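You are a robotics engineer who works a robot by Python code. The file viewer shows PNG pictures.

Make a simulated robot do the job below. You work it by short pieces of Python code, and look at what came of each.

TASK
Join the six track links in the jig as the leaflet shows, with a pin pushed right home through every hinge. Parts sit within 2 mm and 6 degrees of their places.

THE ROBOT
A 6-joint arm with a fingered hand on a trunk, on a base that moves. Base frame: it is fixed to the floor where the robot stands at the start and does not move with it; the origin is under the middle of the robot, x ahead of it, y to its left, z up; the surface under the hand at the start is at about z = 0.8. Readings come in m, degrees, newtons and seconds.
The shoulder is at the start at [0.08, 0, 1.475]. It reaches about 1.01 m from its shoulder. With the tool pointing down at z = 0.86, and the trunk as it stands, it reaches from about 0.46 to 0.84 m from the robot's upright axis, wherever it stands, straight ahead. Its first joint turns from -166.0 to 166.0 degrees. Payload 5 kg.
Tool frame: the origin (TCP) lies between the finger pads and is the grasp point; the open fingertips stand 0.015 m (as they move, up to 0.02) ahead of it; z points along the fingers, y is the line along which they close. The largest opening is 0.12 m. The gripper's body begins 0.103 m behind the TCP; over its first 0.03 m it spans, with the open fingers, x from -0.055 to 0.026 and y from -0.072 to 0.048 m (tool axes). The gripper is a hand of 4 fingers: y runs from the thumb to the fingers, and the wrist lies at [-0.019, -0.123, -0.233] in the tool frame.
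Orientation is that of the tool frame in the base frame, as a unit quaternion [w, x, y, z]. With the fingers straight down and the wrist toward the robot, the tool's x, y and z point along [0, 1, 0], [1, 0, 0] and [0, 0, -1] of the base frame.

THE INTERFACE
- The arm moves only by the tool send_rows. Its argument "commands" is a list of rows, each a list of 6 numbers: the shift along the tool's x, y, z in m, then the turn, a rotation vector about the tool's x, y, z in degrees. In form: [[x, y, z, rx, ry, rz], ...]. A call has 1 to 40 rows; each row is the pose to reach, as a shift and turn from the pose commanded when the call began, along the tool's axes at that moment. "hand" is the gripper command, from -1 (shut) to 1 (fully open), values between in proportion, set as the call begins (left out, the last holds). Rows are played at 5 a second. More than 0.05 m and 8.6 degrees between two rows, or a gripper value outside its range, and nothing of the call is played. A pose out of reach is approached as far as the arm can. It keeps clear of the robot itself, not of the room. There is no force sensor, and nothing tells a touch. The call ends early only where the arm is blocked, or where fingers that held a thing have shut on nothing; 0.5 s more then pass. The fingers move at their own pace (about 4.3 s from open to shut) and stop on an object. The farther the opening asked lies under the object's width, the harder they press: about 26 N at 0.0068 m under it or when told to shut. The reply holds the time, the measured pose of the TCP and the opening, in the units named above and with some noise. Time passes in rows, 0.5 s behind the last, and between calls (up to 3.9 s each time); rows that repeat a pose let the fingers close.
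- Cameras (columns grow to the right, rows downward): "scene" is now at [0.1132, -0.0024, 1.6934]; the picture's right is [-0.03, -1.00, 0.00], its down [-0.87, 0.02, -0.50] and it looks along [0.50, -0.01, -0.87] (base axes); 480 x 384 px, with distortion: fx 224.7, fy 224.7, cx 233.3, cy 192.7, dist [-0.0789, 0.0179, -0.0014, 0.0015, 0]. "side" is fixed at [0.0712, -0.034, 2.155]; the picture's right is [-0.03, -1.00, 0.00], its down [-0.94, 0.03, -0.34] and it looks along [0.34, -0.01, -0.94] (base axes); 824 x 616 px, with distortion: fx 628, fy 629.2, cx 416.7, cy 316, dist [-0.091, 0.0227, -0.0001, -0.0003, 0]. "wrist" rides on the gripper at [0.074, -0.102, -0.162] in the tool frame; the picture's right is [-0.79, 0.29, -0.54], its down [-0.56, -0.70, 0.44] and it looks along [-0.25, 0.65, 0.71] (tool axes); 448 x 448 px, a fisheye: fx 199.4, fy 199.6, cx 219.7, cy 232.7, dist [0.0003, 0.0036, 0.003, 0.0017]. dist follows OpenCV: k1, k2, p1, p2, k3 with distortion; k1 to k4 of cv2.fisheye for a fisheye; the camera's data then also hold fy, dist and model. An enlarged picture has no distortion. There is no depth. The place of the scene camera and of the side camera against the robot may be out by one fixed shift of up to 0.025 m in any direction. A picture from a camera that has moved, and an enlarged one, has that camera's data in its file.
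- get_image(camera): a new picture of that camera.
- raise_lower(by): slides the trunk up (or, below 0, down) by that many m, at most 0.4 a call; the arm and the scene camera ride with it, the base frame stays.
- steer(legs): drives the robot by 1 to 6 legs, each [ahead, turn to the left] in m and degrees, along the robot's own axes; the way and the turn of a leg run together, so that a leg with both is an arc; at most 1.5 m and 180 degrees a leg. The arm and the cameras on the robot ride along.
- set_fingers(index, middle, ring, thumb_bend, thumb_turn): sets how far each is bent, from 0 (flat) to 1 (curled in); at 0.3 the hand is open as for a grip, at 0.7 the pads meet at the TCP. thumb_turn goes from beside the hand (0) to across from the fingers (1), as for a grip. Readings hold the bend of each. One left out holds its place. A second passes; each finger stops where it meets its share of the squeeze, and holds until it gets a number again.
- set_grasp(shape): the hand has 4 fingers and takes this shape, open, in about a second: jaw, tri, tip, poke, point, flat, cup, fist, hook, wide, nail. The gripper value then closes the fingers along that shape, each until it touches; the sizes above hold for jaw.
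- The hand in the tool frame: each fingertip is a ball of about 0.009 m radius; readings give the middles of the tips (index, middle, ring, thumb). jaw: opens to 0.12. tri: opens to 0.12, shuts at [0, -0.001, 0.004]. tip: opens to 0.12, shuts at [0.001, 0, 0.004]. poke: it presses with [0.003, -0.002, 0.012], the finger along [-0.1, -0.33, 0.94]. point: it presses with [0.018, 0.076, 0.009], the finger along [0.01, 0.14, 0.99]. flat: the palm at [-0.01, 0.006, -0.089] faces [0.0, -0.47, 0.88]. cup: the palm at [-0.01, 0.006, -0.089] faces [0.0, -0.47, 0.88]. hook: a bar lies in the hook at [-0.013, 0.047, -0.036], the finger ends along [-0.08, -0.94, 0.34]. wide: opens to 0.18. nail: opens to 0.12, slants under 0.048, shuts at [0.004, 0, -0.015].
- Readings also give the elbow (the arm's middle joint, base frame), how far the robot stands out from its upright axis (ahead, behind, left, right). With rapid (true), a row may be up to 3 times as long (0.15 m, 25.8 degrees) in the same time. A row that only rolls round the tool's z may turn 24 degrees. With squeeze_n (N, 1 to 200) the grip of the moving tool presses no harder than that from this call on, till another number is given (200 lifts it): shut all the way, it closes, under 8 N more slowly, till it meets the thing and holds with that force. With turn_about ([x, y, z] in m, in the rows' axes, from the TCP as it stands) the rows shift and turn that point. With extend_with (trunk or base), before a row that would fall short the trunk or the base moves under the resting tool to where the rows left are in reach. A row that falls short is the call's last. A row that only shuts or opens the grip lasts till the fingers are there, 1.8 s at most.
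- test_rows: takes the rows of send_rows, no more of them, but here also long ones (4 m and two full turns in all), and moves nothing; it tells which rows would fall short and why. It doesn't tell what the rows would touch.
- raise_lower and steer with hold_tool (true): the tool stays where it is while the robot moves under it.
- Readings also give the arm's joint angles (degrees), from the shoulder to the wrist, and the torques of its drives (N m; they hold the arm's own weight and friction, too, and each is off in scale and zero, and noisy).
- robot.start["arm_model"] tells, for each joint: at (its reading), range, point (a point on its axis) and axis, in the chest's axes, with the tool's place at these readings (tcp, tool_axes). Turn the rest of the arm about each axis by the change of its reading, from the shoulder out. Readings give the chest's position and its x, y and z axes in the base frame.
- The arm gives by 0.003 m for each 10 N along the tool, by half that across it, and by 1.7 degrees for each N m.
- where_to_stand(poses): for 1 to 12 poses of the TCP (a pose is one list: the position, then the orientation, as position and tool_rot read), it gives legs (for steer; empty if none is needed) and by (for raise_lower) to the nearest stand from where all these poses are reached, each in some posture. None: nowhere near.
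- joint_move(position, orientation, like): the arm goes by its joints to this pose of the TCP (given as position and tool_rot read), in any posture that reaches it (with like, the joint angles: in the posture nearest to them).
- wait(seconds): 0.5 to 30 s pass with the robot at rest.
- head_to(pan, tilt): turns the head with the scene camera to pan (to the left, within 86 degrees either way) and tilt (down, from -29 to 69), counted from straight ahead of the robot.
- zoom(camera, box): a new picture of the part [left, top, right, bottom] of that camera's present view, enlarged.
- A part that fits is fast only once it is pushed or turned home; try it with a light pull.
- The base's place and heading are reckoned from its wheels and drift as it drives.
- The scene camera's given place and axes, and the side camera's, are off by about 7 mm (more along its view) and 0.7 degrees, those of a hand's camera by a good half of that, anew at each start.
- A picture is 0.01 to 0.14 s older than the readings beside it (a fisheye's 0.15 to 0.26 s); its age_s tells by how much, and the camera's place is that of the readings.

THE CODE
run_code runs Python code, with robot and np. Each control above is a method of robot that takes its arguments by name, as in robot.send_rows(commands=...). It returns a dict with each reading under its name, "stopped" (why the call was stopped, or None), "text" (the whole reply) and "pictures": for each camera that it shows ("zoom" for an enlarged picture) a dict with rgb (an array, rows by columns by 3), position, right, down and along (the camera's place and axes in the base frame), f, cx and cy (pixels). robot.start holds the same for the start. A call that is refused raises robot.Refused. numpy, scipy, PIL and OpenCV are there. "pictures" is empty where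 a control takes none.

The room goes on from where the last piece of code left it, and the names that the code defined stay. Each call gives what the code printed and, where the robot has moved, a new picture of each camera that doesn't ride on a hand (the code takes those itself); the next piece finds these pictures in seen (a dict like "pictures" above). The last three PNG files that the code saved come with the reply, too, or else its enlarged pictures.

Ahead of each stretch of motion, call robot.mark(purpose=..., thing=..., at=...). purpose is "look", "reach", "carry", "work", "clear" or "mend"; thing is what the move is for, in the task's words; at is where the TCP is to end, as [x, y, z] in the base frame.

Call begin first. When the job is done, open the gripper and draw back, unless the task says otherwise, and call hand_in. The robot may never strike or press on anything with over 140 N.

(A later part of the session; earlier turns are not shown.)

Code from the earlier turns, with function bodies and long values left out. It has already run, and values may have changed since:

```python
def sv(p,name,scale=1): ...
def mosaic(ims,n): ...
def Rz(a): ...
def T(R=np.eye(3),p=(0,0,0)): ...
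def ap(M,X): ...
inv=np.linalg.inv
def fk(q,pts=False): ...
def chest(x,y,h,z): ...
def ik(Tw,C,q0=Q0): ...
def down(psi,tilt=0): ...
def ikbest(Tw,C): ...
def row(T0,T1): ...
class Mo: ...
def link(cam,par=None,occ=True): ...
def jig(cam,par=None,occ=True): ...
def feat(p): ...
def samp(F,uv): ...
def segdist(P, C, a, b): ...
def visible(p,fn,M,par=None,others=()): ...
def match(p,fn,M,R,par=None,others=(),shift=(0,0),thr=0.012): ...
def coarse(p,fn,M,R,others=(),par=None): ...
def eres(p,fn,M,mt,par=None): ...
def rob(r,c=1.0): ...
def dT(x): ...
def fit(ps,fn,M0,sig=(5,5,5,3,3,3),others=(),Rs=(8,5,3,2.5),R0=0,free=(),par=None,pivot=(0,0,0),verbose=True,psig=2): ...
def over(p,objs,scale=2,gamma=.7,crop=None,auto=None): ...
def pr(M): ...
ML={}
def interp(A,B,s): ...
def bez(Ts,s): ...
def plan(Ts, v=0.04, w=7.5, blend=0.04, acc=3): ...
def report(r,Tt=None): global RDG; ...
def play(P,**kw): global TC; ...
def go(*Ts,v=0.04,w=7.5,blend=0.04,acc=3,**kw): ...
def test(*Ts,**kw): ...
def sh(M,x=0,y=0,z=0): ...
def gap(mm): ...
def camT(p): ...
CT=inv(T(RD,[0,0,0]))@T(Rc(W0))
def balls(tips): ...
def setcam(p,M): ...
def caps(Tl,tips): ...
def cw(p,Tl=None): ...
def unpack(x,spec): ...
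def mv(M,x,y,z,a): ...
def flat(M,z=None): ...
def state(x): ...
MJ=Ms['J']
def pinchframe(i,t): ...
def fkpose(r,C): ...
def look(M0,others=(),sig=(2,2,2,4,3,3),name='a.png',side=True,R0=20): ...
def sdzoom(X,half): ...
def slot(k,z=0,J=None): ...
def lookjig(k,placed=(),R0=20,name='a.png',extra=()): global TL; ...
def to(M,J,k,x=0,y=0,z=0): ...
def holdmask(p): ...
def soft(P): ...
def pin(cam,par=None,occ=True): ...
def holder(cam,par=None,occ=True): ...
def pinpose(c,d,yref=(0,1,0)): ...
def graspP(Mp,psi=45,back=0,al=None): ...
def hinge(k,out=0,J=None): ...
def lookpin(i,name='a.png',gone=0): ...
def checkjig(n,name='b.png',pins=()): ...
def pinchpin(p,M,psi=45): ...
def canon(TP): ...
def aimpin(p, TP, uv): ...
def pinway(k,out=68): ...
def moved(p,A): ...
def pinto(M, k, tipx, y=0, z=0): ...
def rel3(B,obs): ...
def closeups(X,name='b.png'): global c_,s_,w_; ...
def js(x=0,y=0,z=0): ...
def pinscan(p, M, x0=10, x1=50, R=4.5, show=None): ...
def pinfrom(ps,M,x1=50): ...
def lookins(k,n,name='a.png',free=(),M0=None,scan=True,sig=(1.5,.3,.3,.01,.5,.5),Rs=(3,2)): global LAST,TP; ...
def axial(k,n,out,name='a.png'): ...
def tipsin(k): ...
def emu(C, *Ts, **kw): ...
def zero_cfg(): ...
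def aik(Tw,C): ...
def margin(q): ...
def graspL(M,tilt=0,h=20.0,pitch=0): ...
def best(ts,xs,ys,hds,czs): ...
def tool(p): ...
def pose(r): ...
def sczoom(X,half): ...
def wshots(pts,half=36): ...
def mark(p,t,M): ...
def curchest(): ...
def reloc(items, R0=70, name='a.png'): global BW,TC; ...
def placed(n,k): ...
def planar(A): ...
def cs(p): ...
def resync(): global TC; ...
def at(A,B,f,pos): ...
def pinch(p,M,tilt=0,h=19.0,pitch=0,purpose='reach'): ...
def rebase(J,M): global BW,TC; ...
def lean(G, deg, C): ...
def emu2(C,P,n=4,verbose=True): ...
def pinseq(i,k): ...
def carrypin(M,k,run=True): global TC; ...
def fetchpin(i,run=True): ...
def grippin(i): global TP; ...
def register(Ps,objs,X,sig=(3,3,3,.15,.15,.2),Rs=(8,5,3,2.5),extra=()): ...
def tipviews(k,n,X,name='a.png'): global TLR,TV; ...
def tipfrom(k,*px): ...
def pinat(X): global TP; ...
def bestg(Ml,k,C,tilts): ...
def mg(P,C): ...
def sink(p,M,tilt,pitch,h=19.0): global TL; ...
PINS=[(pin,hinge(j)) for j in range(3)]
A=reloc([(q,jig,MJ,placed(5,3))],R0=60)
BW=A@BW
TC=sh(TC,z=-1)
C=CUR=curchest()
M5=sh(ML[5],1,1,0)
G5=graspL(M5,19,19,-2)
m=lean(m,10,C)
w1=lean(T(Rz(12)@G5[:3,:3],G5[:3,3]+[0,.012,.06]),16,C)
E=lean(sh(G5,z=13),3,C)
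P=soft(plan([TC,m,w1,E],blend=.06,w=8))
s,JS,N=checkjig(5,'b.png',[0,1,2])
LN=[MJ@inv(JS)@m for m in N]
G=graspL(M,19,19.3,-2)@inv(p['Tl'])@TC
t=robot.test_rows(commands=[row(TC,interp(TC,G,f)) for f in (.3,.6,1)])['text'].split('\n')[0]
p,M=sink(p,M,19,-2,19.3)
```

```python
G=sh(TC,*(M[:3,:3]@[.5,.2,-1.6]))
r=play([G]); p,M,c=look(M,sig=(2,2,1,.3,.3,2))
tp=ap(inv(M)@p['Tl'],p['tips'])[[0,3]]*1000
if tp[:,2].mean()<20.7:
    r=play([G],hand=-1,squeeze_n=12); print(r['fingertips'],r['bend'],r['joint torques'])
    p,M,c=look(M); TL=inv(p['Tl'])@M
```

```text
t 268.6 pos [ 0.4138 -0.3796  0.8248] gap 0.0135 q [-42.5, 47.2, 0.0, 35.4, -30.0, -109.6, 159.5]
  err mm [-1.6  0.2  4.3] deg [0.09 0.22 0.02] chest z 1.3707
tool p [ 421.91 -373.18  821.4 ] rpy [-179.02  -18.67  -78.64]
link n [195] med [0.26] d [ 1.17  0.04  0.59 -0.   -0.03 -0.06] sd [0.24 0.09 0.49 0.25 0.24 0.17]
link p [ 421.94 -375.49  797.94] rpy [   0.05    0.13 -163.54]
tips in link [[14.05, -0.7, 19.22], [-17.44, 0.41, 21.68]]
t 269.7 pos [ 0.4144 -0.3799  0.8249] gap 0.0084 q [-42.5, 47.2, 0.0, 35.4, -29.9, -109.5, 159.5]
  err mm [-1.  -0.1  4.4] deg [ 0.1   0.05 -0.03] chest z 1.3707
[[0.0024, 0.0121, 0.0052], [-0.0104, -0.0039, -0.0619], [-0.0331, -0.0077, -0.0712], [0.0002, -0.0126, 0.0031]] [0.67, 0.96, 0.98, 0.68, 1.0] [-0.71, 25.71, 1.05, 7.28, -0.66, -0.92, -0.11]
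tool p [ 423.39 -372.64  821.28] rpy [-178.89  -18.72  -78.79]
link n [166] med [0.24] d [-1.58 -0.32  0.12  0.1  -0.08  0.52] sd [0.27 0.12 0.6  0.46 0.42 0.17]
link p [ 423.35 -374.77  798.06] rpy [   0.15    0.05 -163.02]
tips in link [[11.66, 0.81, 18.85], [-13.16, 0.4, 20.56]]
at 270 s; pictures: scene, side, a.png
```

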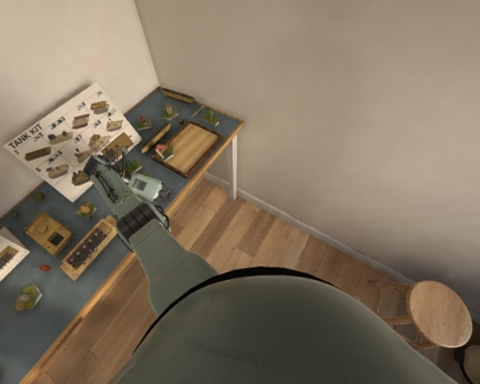

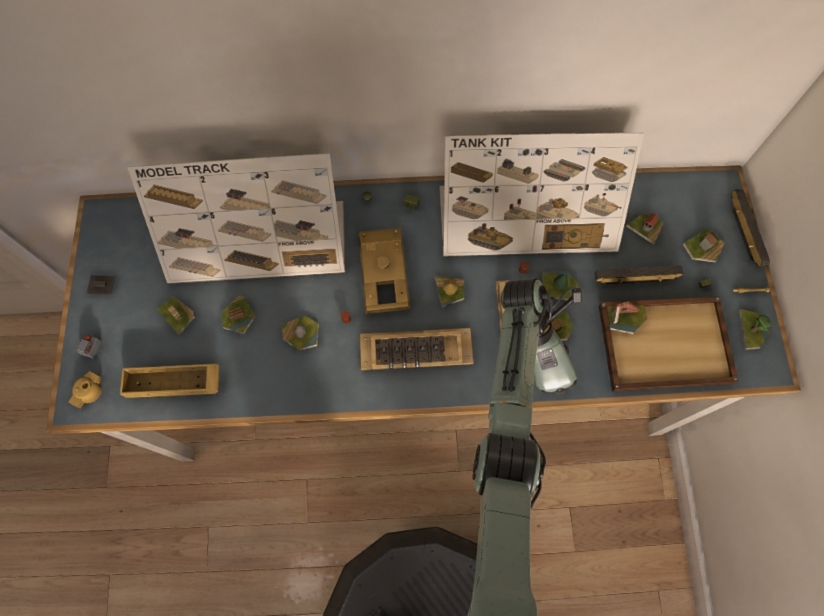

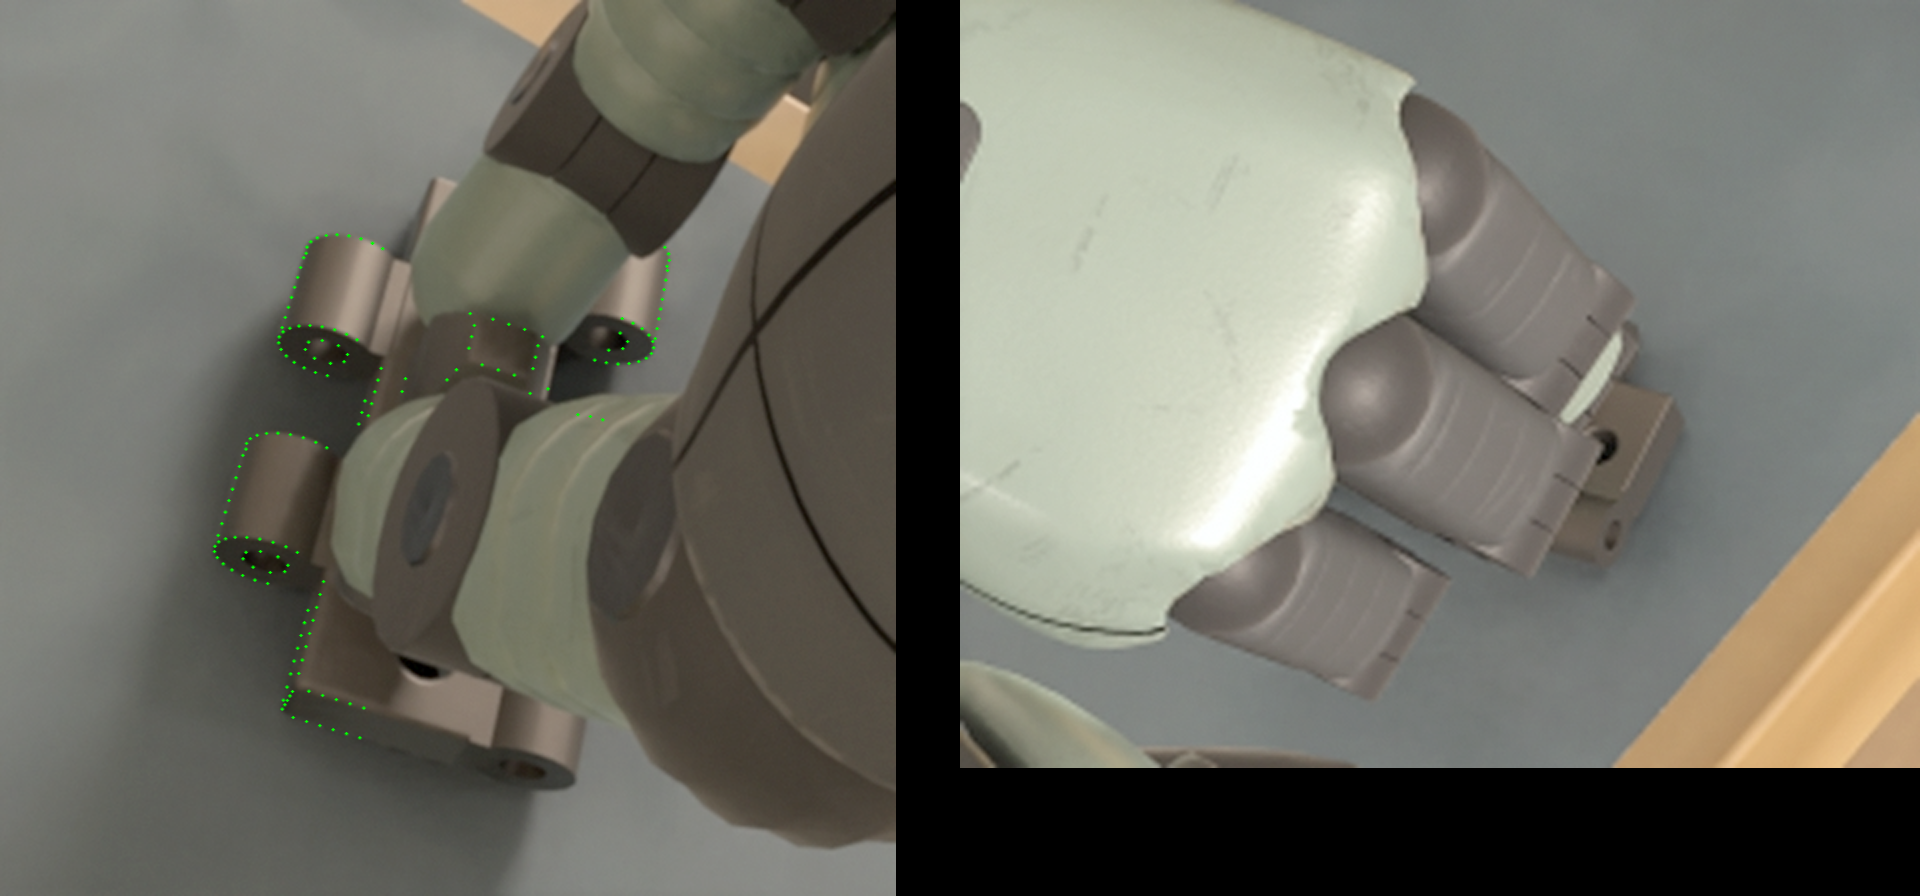

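```python
E=sh(slot(5,16)@inv(TL),y=-3); E2=sh(E,z=45,y=-14,x=-4)
w1=lean(T(Rz(12)@TC[:3,:3],TC[:3,3]+[.003,.012,.062]),17,C)
m=interp(w1,E,.42); m[:3,3]=[.455,-.265,.912]
L0=[sh(TC,z=2),sh(TC,z=5),lean(sh(TC,z=10),1.5,C),lean(sh(TC,z=18),4,C)]
P=soft(L0+plan([L0[-1],w1,m,E2,E],blend=.06,w=7.5,acc=2)); print(len(P),[round(margin(aik(p,C))) for p in P]); print([round(aik(p,C)[6]) for p in P])
print([round((p@TL)[2,3]*1000) for p in P])
t=robot.test_rows(commands=[row(TC,p) for p in P])['text'].split('\n')[0]; print(t); assert t.startswith('every')
mark('carry','track link',slot(5)@inv(TL))
r=play(P); print(r['fingertips'])
assert r['fingertips'][0][1]-r['fingertips'][3][1]>.022
for _ in range(2): P,M,J=lookjig(5,[0,1,2,3,4],extra=PINS,R0=30)
```

```text
30 [6, 5, 4, 2, 2, 2, 4, 6, 9, 11, 14, 17, 19, 17, 16, 15, 14, 13, 13, 13, 13, 14, 15, 16, 17, 19, 21, 21, 21, 21]
[160, 159, 159, 158, 155, 151, 145, 139, 133, 127, 121, 114, 108, 102, 95, 88, 81, 74, 66, 59, 51, 43, 35, 28, 21, 14, 7, 2, 2, 2]
[799, 802, 807, 815, 825, 843, 857, 865, 868, 871, 875, 878, 881, 885, 887, 889, 890, 891, 891, 891, 892, 892, 892, 893, 893, 894, 892, 868, 852, 849]
every row is in reach
t 276.2 pos [ 0.4791 -0.1352  0.8747] gap 0.0084 q [-43.8, 17.9, 0.0, 95.1, 19.3, -77.9, 1.7]
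  err mm [-0.7 -0.2  2.3] deg [0.13 0.09 0.11] chest z 1.3707
[[0.0024, 0.0121, 0.0052], [-0.0107, -0.0012, -0.0697], [-0.0336, -0.0056, -0.0783], [0.0001, -0.0139, 0.0037]]
tool p [ 485.05 -127.78  872.43] rpy [-178.85  -18.66   85.72]
link n [243] med [0.21] d [-0.58 -0.03  0.2   0.23 -0.43  0.7 ] sd [0.18 0.13 0.43 0.47 0.36 0.16]
jig n [100, 94, 75] med [0.27, 0.25, 0.52] d [-0.46  1.24 -0.16  0.06  0.11  0.1 ] sd [0.18 0.14 0.33 0.16 0.14 0.1 ]
tips in link [[12.25, 0.7, 18.56], [-13.86, 0.83, 19.89]]
jig p [483.24 -51.67 833.06] rpy [0.06 0.11 1.54]
link in slot p [-0.07 -4.06 16.43] rpy [ 0.27 -0.45  0.67]
link n [276, 316] med [0.45, 0.52] d [ 0.24 -0.3  -0.08 -0.04  0.1  -0.24] sd [0.08 0.05 0.14 0.23 0.19 0.13]
neighbour in slot p [ 0.24 -0.3  -0.08] rpy [-0.04  0.1  -0.24]
tool p [ 485.05 -127.78  872.43] rpy [-178.85  -18.66   85.72]
link n [238] med [0.24] d [-0.19 -0.03  0.26 -0.03 -0.01 -0.  ] sd [0.17 0.14 0.43 0.48 0.36 0.16]
jig n [102, 94, 75] med [0.28, 0.3, 0.47] d [-0.48  1.17 -0.14  0.06  0.1   0.08] sd [0.18 0.14 0.33 0.16 0.14 0.1 ]
tips in link [[12.44, 0.72, 18.3], [-13.67, 0.86, 19.63]]
jig p [483.22 -51.75 833.09] rpy [0.06 0.1  1.52]
link in slot p [-0.21 -4.02 16.66] rpy [ 0.24 -0.44  0.69]
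link n [277, 317] med [0.46, 0.47] d [ 0.23 -0.24 -0.06 -0.03  0.08 -0.24] sd [0.08 0.05 0.14 0.23 0.19 0.13]
neighbour in slot p [ 0.23 -0.24 -0.06] rpy [-0.03  0.08 -0.24]
at 276 s; pictures: scene, side, a.png
```

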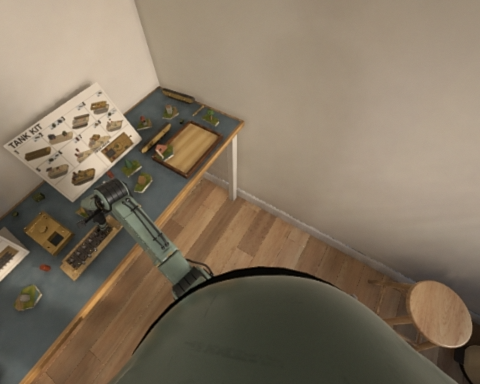

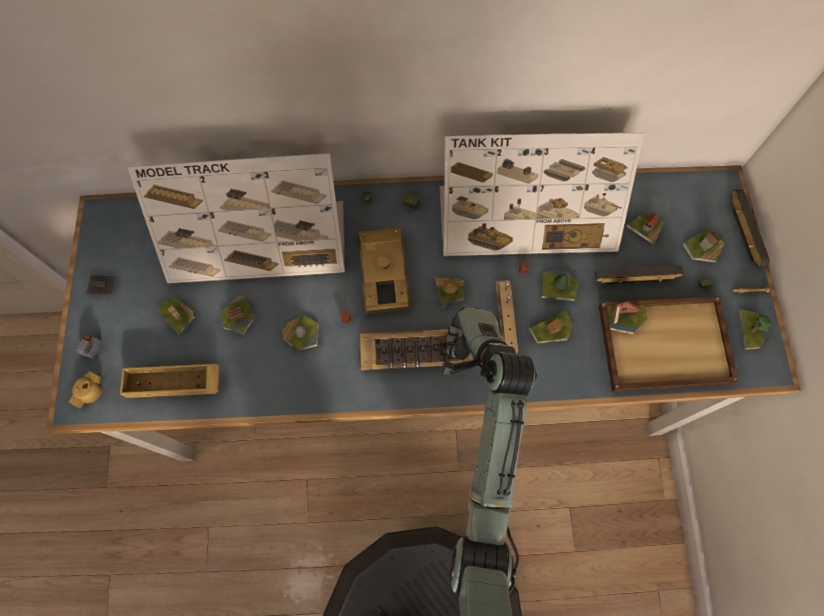

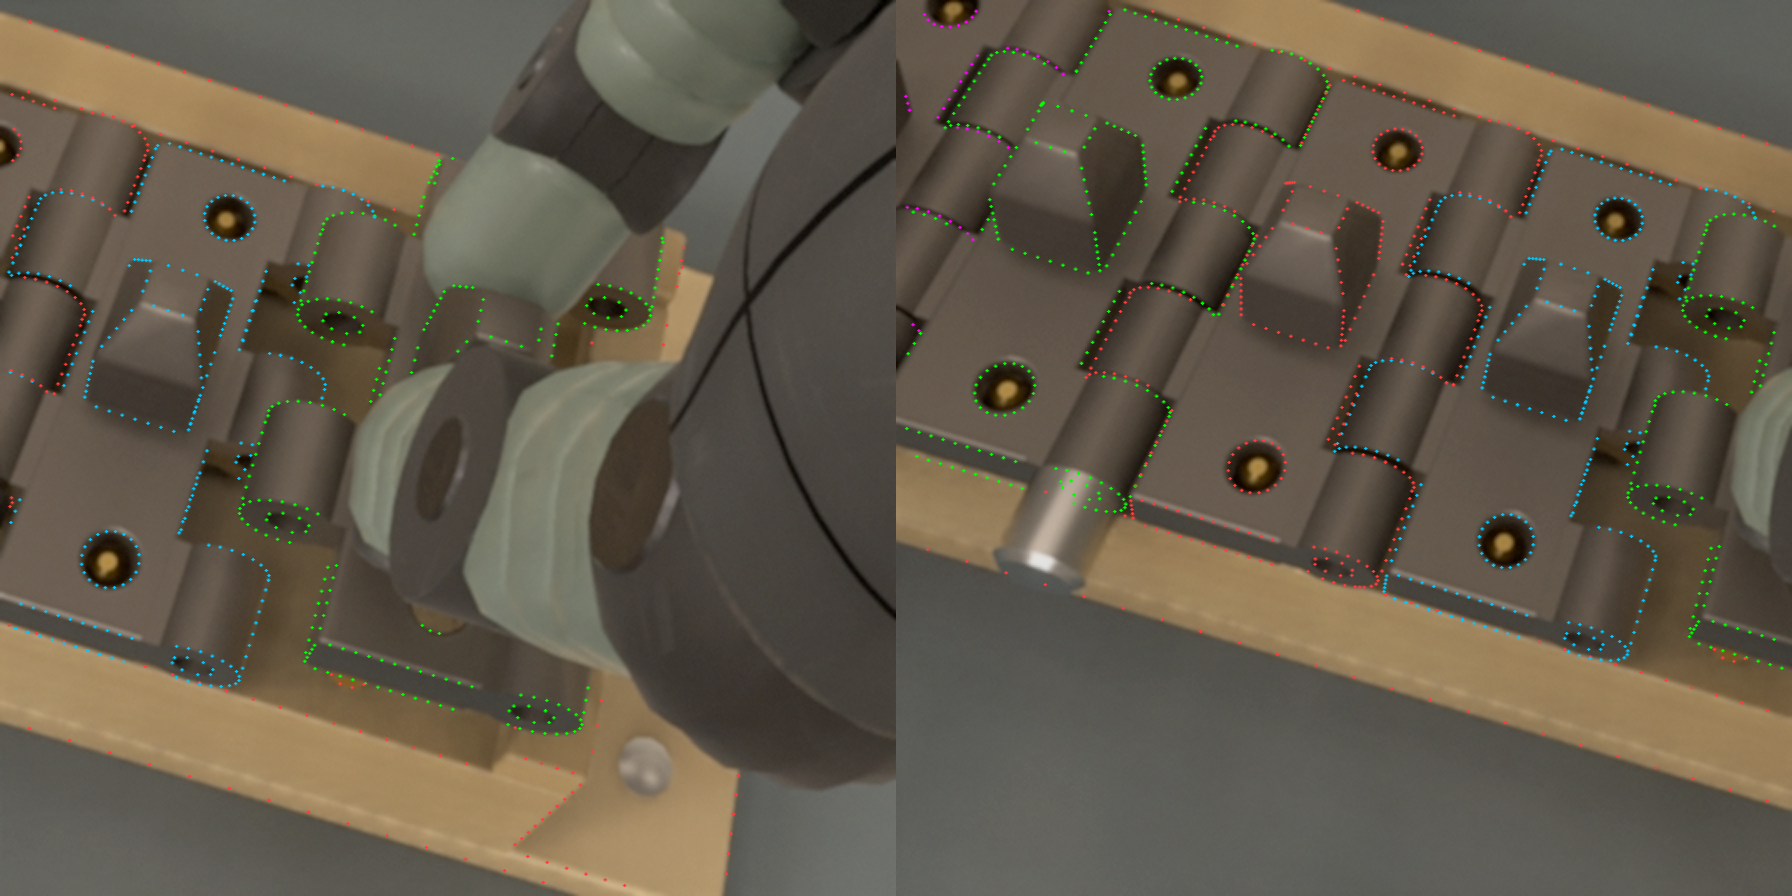

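```python
G=to(M,J,5,0.1,-.1,11.3)
r=play([interp(TC,G,.6),interp(TC,G,.95),G])
P,M,J=lookjig(5,[0,1,2,3,4],extra=PINS)
s=moved(sdzoom(ap(slot(5),[0,.016,.01]),22),MJ@inv(JS)); Mw=MJ@inv(J)@M
sv(mosaic([over(s,[(link,Mw),(link,LN[4])],1.2),over(s,[],1.2)],2),'b.png')
```

```text
t 277.0 pos [ 0.4796 -0.1311  0.8688] gap 0.0074 q [-44.5, 17.7, 0.0, 94.6, 18.3, -77.3, 2.6]
  err mm [-0.6 -0.1  1.7] deg [0.15 0.16 0.22] chest z 1.3707
tool p [ 484.29 -123.36  867.61] rpy [-178.48  -18.42   85.06]
link n [239] med [0.28] d [-0.11  0.49 -0.28  0.37 -1.61 -3.44] sd [0.18 0.14 0.44 0.5  0.37 0.16]
jig n [92, 88, 66] med [0.31, 0.28, 0.46] d [-1.24  2.58 -0.05  0.08  0.1   0.13] sd [0.18 0.18 0.33 0.17 0.14 0.11]
tips in link [[13.24, 0.28, 17.65], [-13.31, 0.15, 20.05]]
jig p [482.42 -50.35 833.17] rpy [0.08 0.1  1.57]
link in slot p [ 0.16 -0.49 11.5 ] rpy [ 0.45 -1.67 -3.36]
link n [264, 284] med [0.46, 0.41] d [ 0.21 -0.43 -0.06 -0.07  0.11 -0.22] sd [0.08 0.05 0.14 0.23 0.18 0.11]
neighbour in slot p [ 0.21 -0.43 -0.06] rpy [-0.07  0.1  -0.22]
at 277 s; pictures: scene, side, a.png, b.png
```

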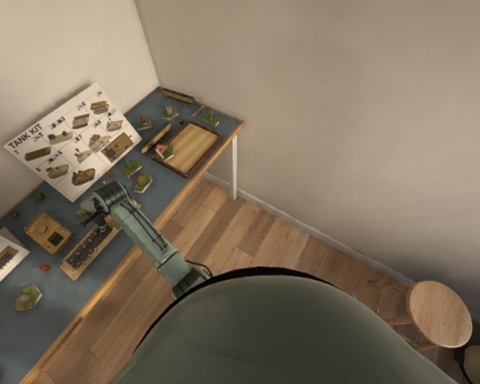

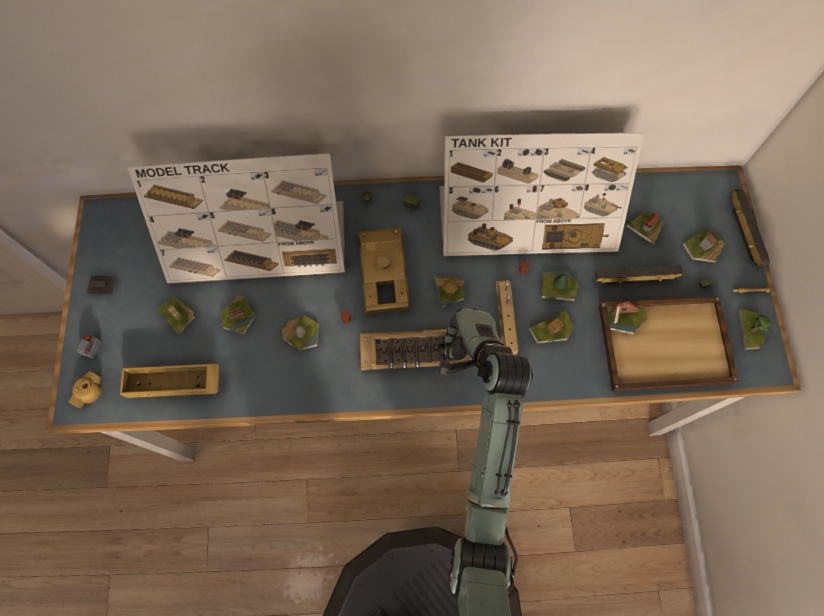

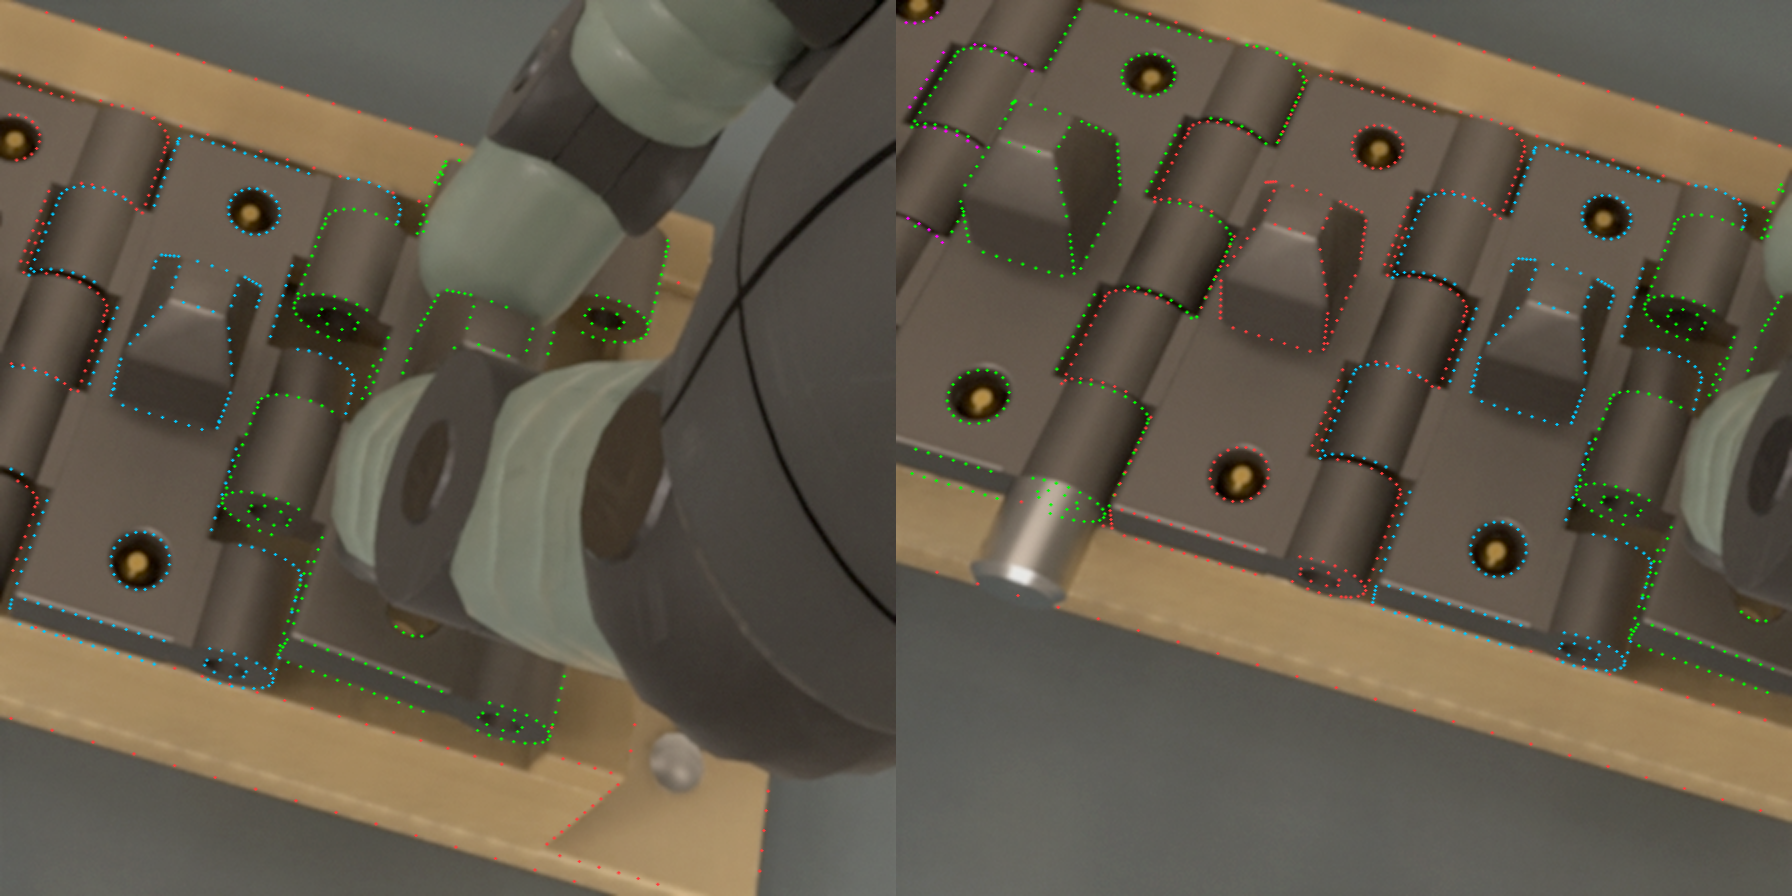

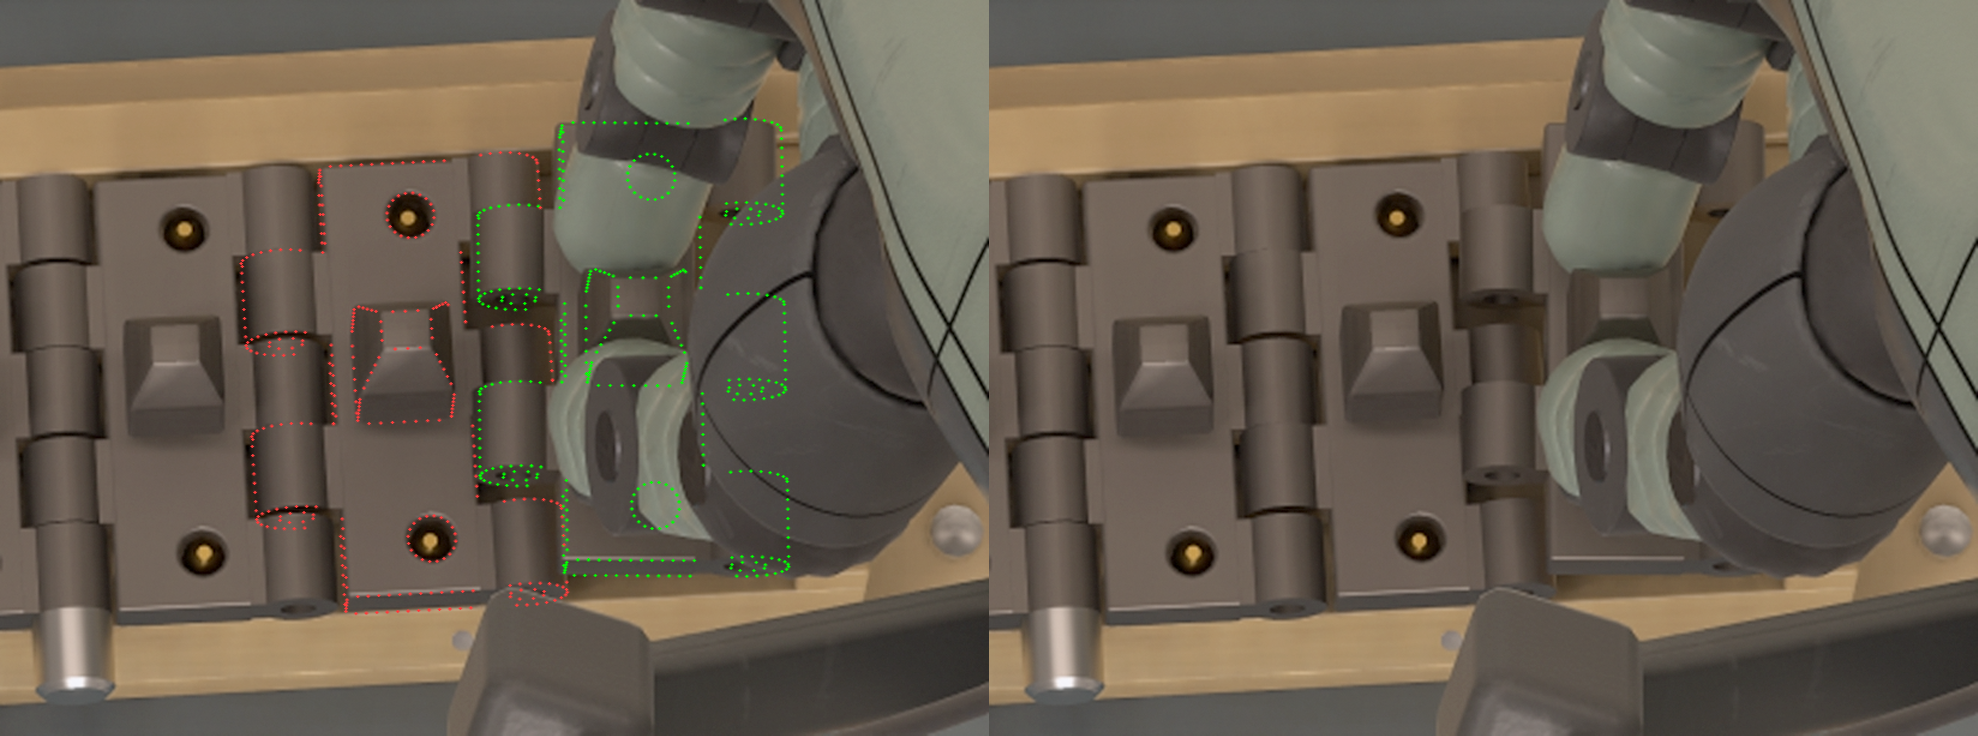

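```python
import inspect
P,M,J=lookjig(5,[0,1,2,3,4],extra=PINS)
```

```text
tool p [ 484.29 -123.36  867.61] rpy [-178.48  -18.42   85.06]
link n [244] med [0.3] d [-0.09 -0.01  0.11 -0.05 -0.08 -0.06] sd [0.17 0.13 0.45 0.47 0.38 0.16]
jig n [92, 89, 66] med [0.27, 0.29, 0.41] d [-1.27  2.55  0.01  0.07  0.1   0.12] sd [0.18 0.18 0.33 0.17 0.14 0.11]
tips in link [[13.32, 0.3, 17.52], [-13.22, 0.15, 19.96]]
jig p [482.4  -50.39 833.23] rpy [0.07 0.1  1.56]
link in slot p [ 0.14 -0.48 11.54] rpy [ 0.41 -1.74 -3.4 ]
link n [264, 286] med [0.38, 0.44] d [ 0.2  -0.4  -0.07 -0.08  0.11 -0.21] sd [0.08 0.05 0.14 0.23 0.18 0.12]
neighbour in slot p [ 0.2  -0.4  -0.07] rpy [-0.08  0.11 -0.21]
at 277 s; pictures: a.png
```

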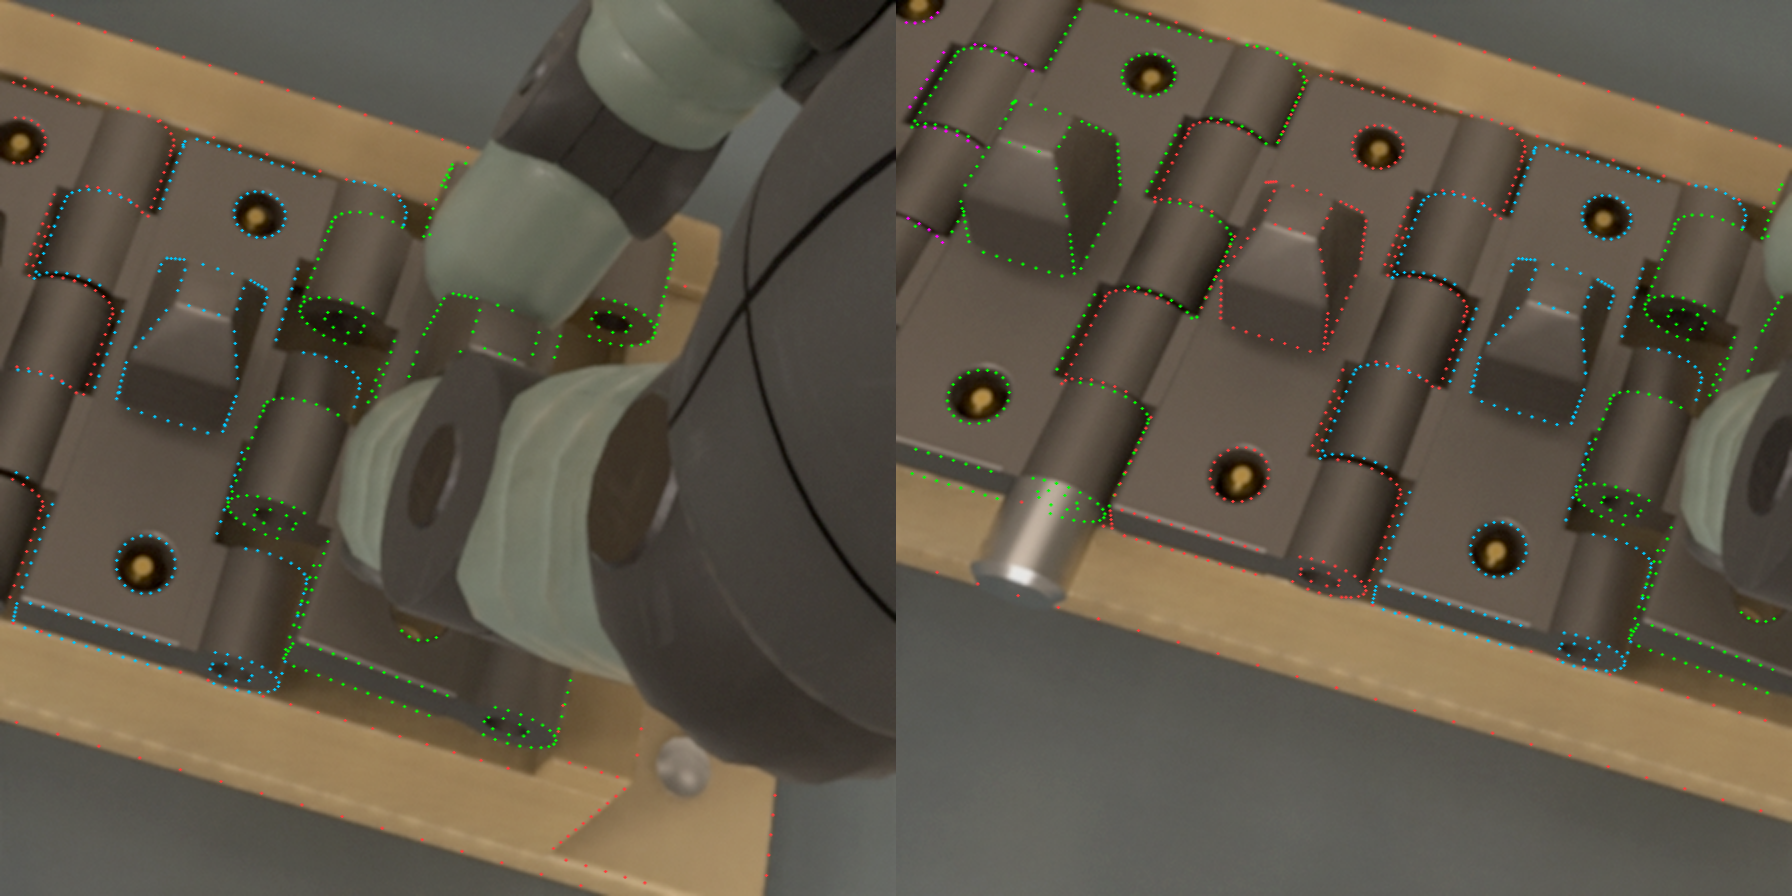

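```python
G=to(M,J,5,.1,-.3,11)
mark('carry','track link',to(M,J,5,.1,-.3,0))
r=play([interp(TC,G,.5),interp(TC,G,.9),G]); print(r['fingertips'],r['joint torques'])
P,M,J=lookjig(5,[0,1,2,3,4],extra=PINS)
```

```text
t 278.0 pos [ 0.4811 -0.131   0.8682] gap 0.0075 q [-44.2, 19.5, 0.0, 92.4, 19.6, -79.4, -0.4]
  err mm [ 0.1 -0.4  1.7] deg [ 0.22 -0.18  0.01] chest z 1.3707
[[0.0016, 0.0129, 0.0055], [-0.0107, -0.0027, -0.0687], [-0.0329, -0.0051, -0.0777], [0.0006, -0.0137, 0.0041]] [-0.3, 19.93, 1.38, 10.53, 0.9, 1.15, 0.02]
tool p [ 486.44 -124.66  865.95] rpy [-176.82  -17.9    87.75]
link n [241] med [0.27] d [-0.02 -0.03  0.04  0.02 -0.01 -0.04] sd [0.17 0.13 0.45 0.48 0.4  0.16]
jig n [89, 85, 72] med [0.28, 0.33, 0.65] d [-0.57  0.09 -0.39  0.08  0.16  0.13] sd [0.17 0.17 0.33 0.17 0.15 0.1 ]
tips in link [[13.34, 0.34, 17.48], [-13.2, 0.17, 19.93]]
jig p [483.16 -52.83 832.83] rpy [0.08 0.16 1.57]
link in slot p [ 0.72  0.45 10.31] rpy [-0.01 -0.2  -0.23]
link n [283, 292] med [0.45, 0.49] d [ 0.23 -0.22 -0.08 -0.04  0.14 -0.22] sd [0.08 0.05 0.14 0.23 0.19 0.12]
neighbour in slot p [ 0.23 -0.22 -0.08] rpy [-0.04  0.14 -0.22]
at 278 s; pictures: scene, side, a.png
```

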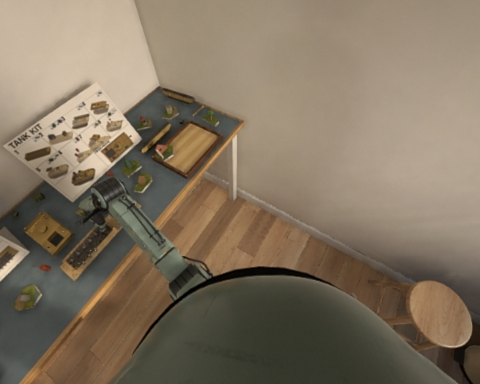

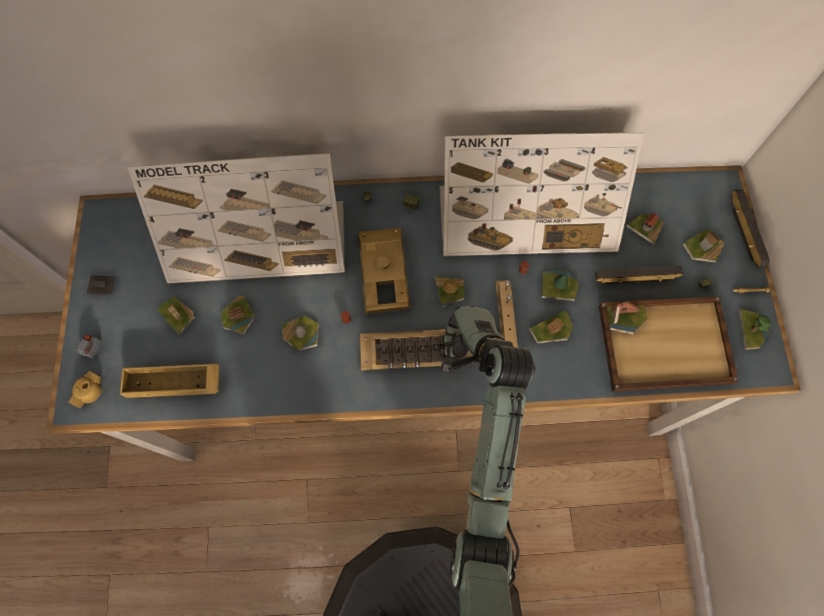

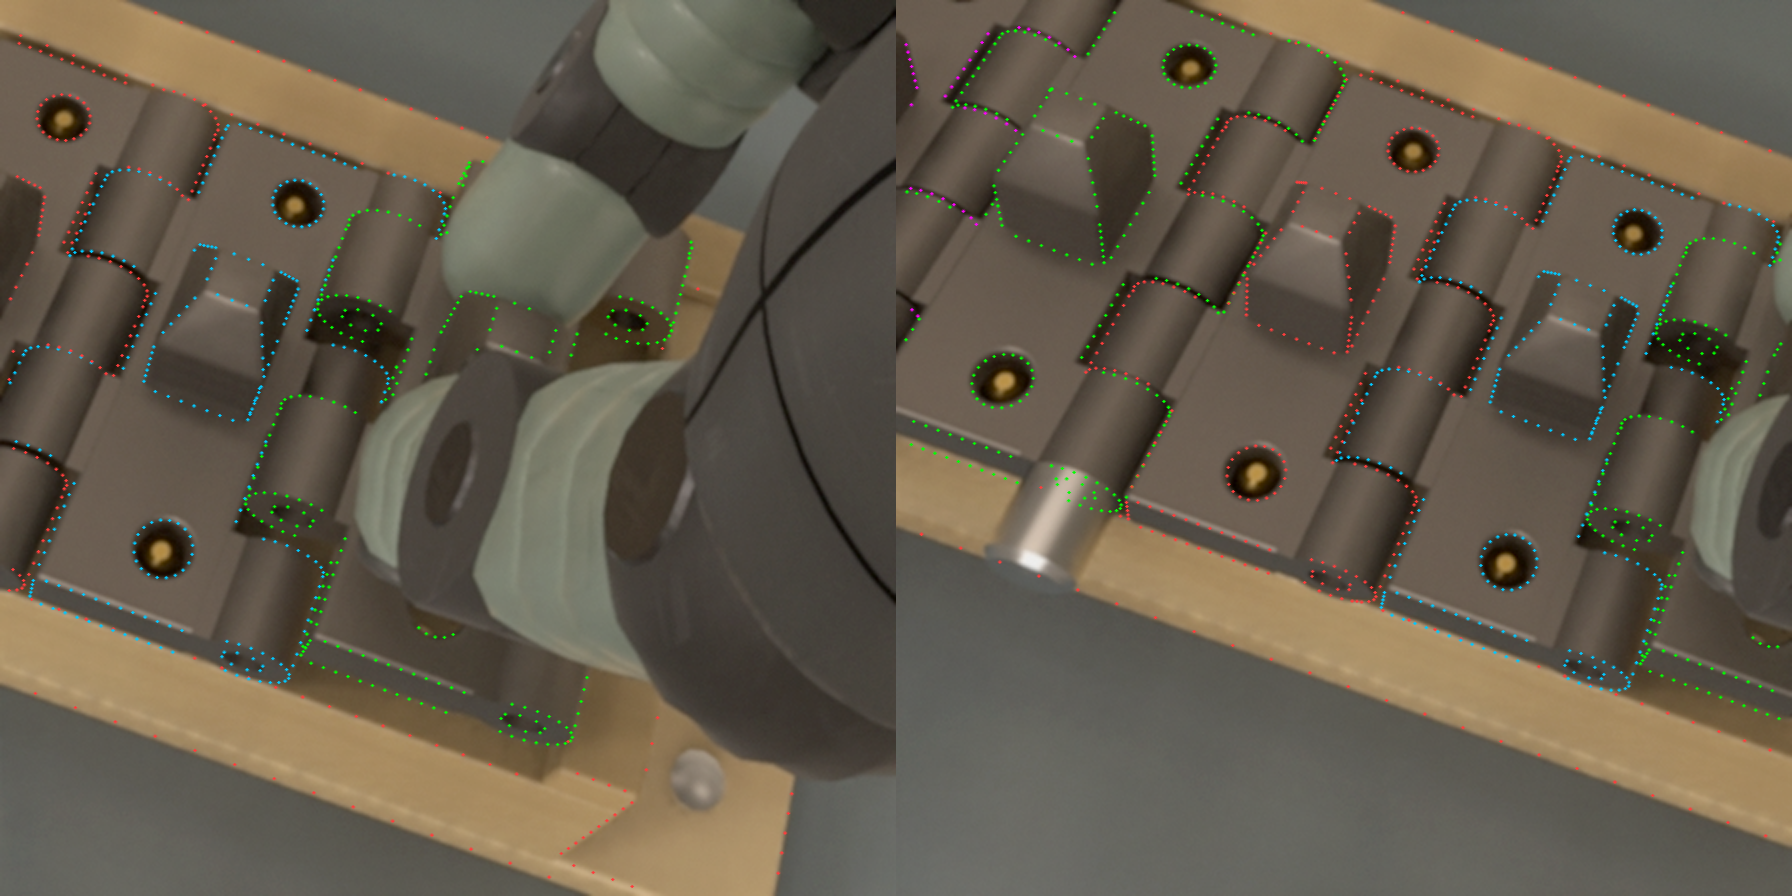

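```python
r=play([js(-.55,-.5,-.6),js(-.55,-.5,-2),js(-.55,-.5,-3.5),js(-.55,-.5,-4)]); print(r['fingertips'],r['joint torques'])
P,M,J=lookjig(5,[0,1,2,3,4],extra=PINS)
```

```text
t 279.3 pos [ 0.4796 -0.1306  0.865 ] gap 0.0087 q [-44.1, 19.3, 0.0, 92.1, 19.7, -78.7, -0.7]
  err mm [-0.9  0.5  2.5] deg [ 0.22 -0.34 -0.02] chest z 1.3707
[[0.0013, 0.0123, 0.0033], [-0.0107, -0.0027, -0.0687], [-0.0329, -0.0051, -0.0777], [0.0007, -0.0147, 0.004]] [-0.64, 18.58, 1.19, 9.78, 0.47, 1.0, 0.01]
tool p [ 485.86 -123.47  864.15] rpy [-177.09  -17.94   87.65]
link n [240] med [0.27] d [-0.94 -0.21 -0.14 -0.26 -2.68  1.43] sd [0.17 0.15 0.45 0.54 0.44 0.17]
jig n [91, 81, 67] med [0.27, 0.33, 0.61] d [-0.57  1.75  0.63  0.07  0.09  0.01] sd [0.18 0.17 0.34 0.17 0.14 0.1 ]
tips in link [[13.74, -0.73, 19.01], [-13.16, 0.81, 20.87]]
jig p [483.12 -51.17 833.85] rpy [0.07 0.09 1.44]
link in slot p [ 0.41 -0.3   7.36] rpy [-0.29 -3.07  1.15]
link n [280, 294] med [0.5, 0.5] d [ 0.23 -0.21 -0.08 -0.01  0.1  -0.24] sd [0.08 0.05 0.14 0.23 0.18 0.12]
neighbour in slot p [ 0.23 -0.21 -0.08] rpy [-0.01  0.1  -0.24]
at 279 s; pictures: scene, side, a.png
```

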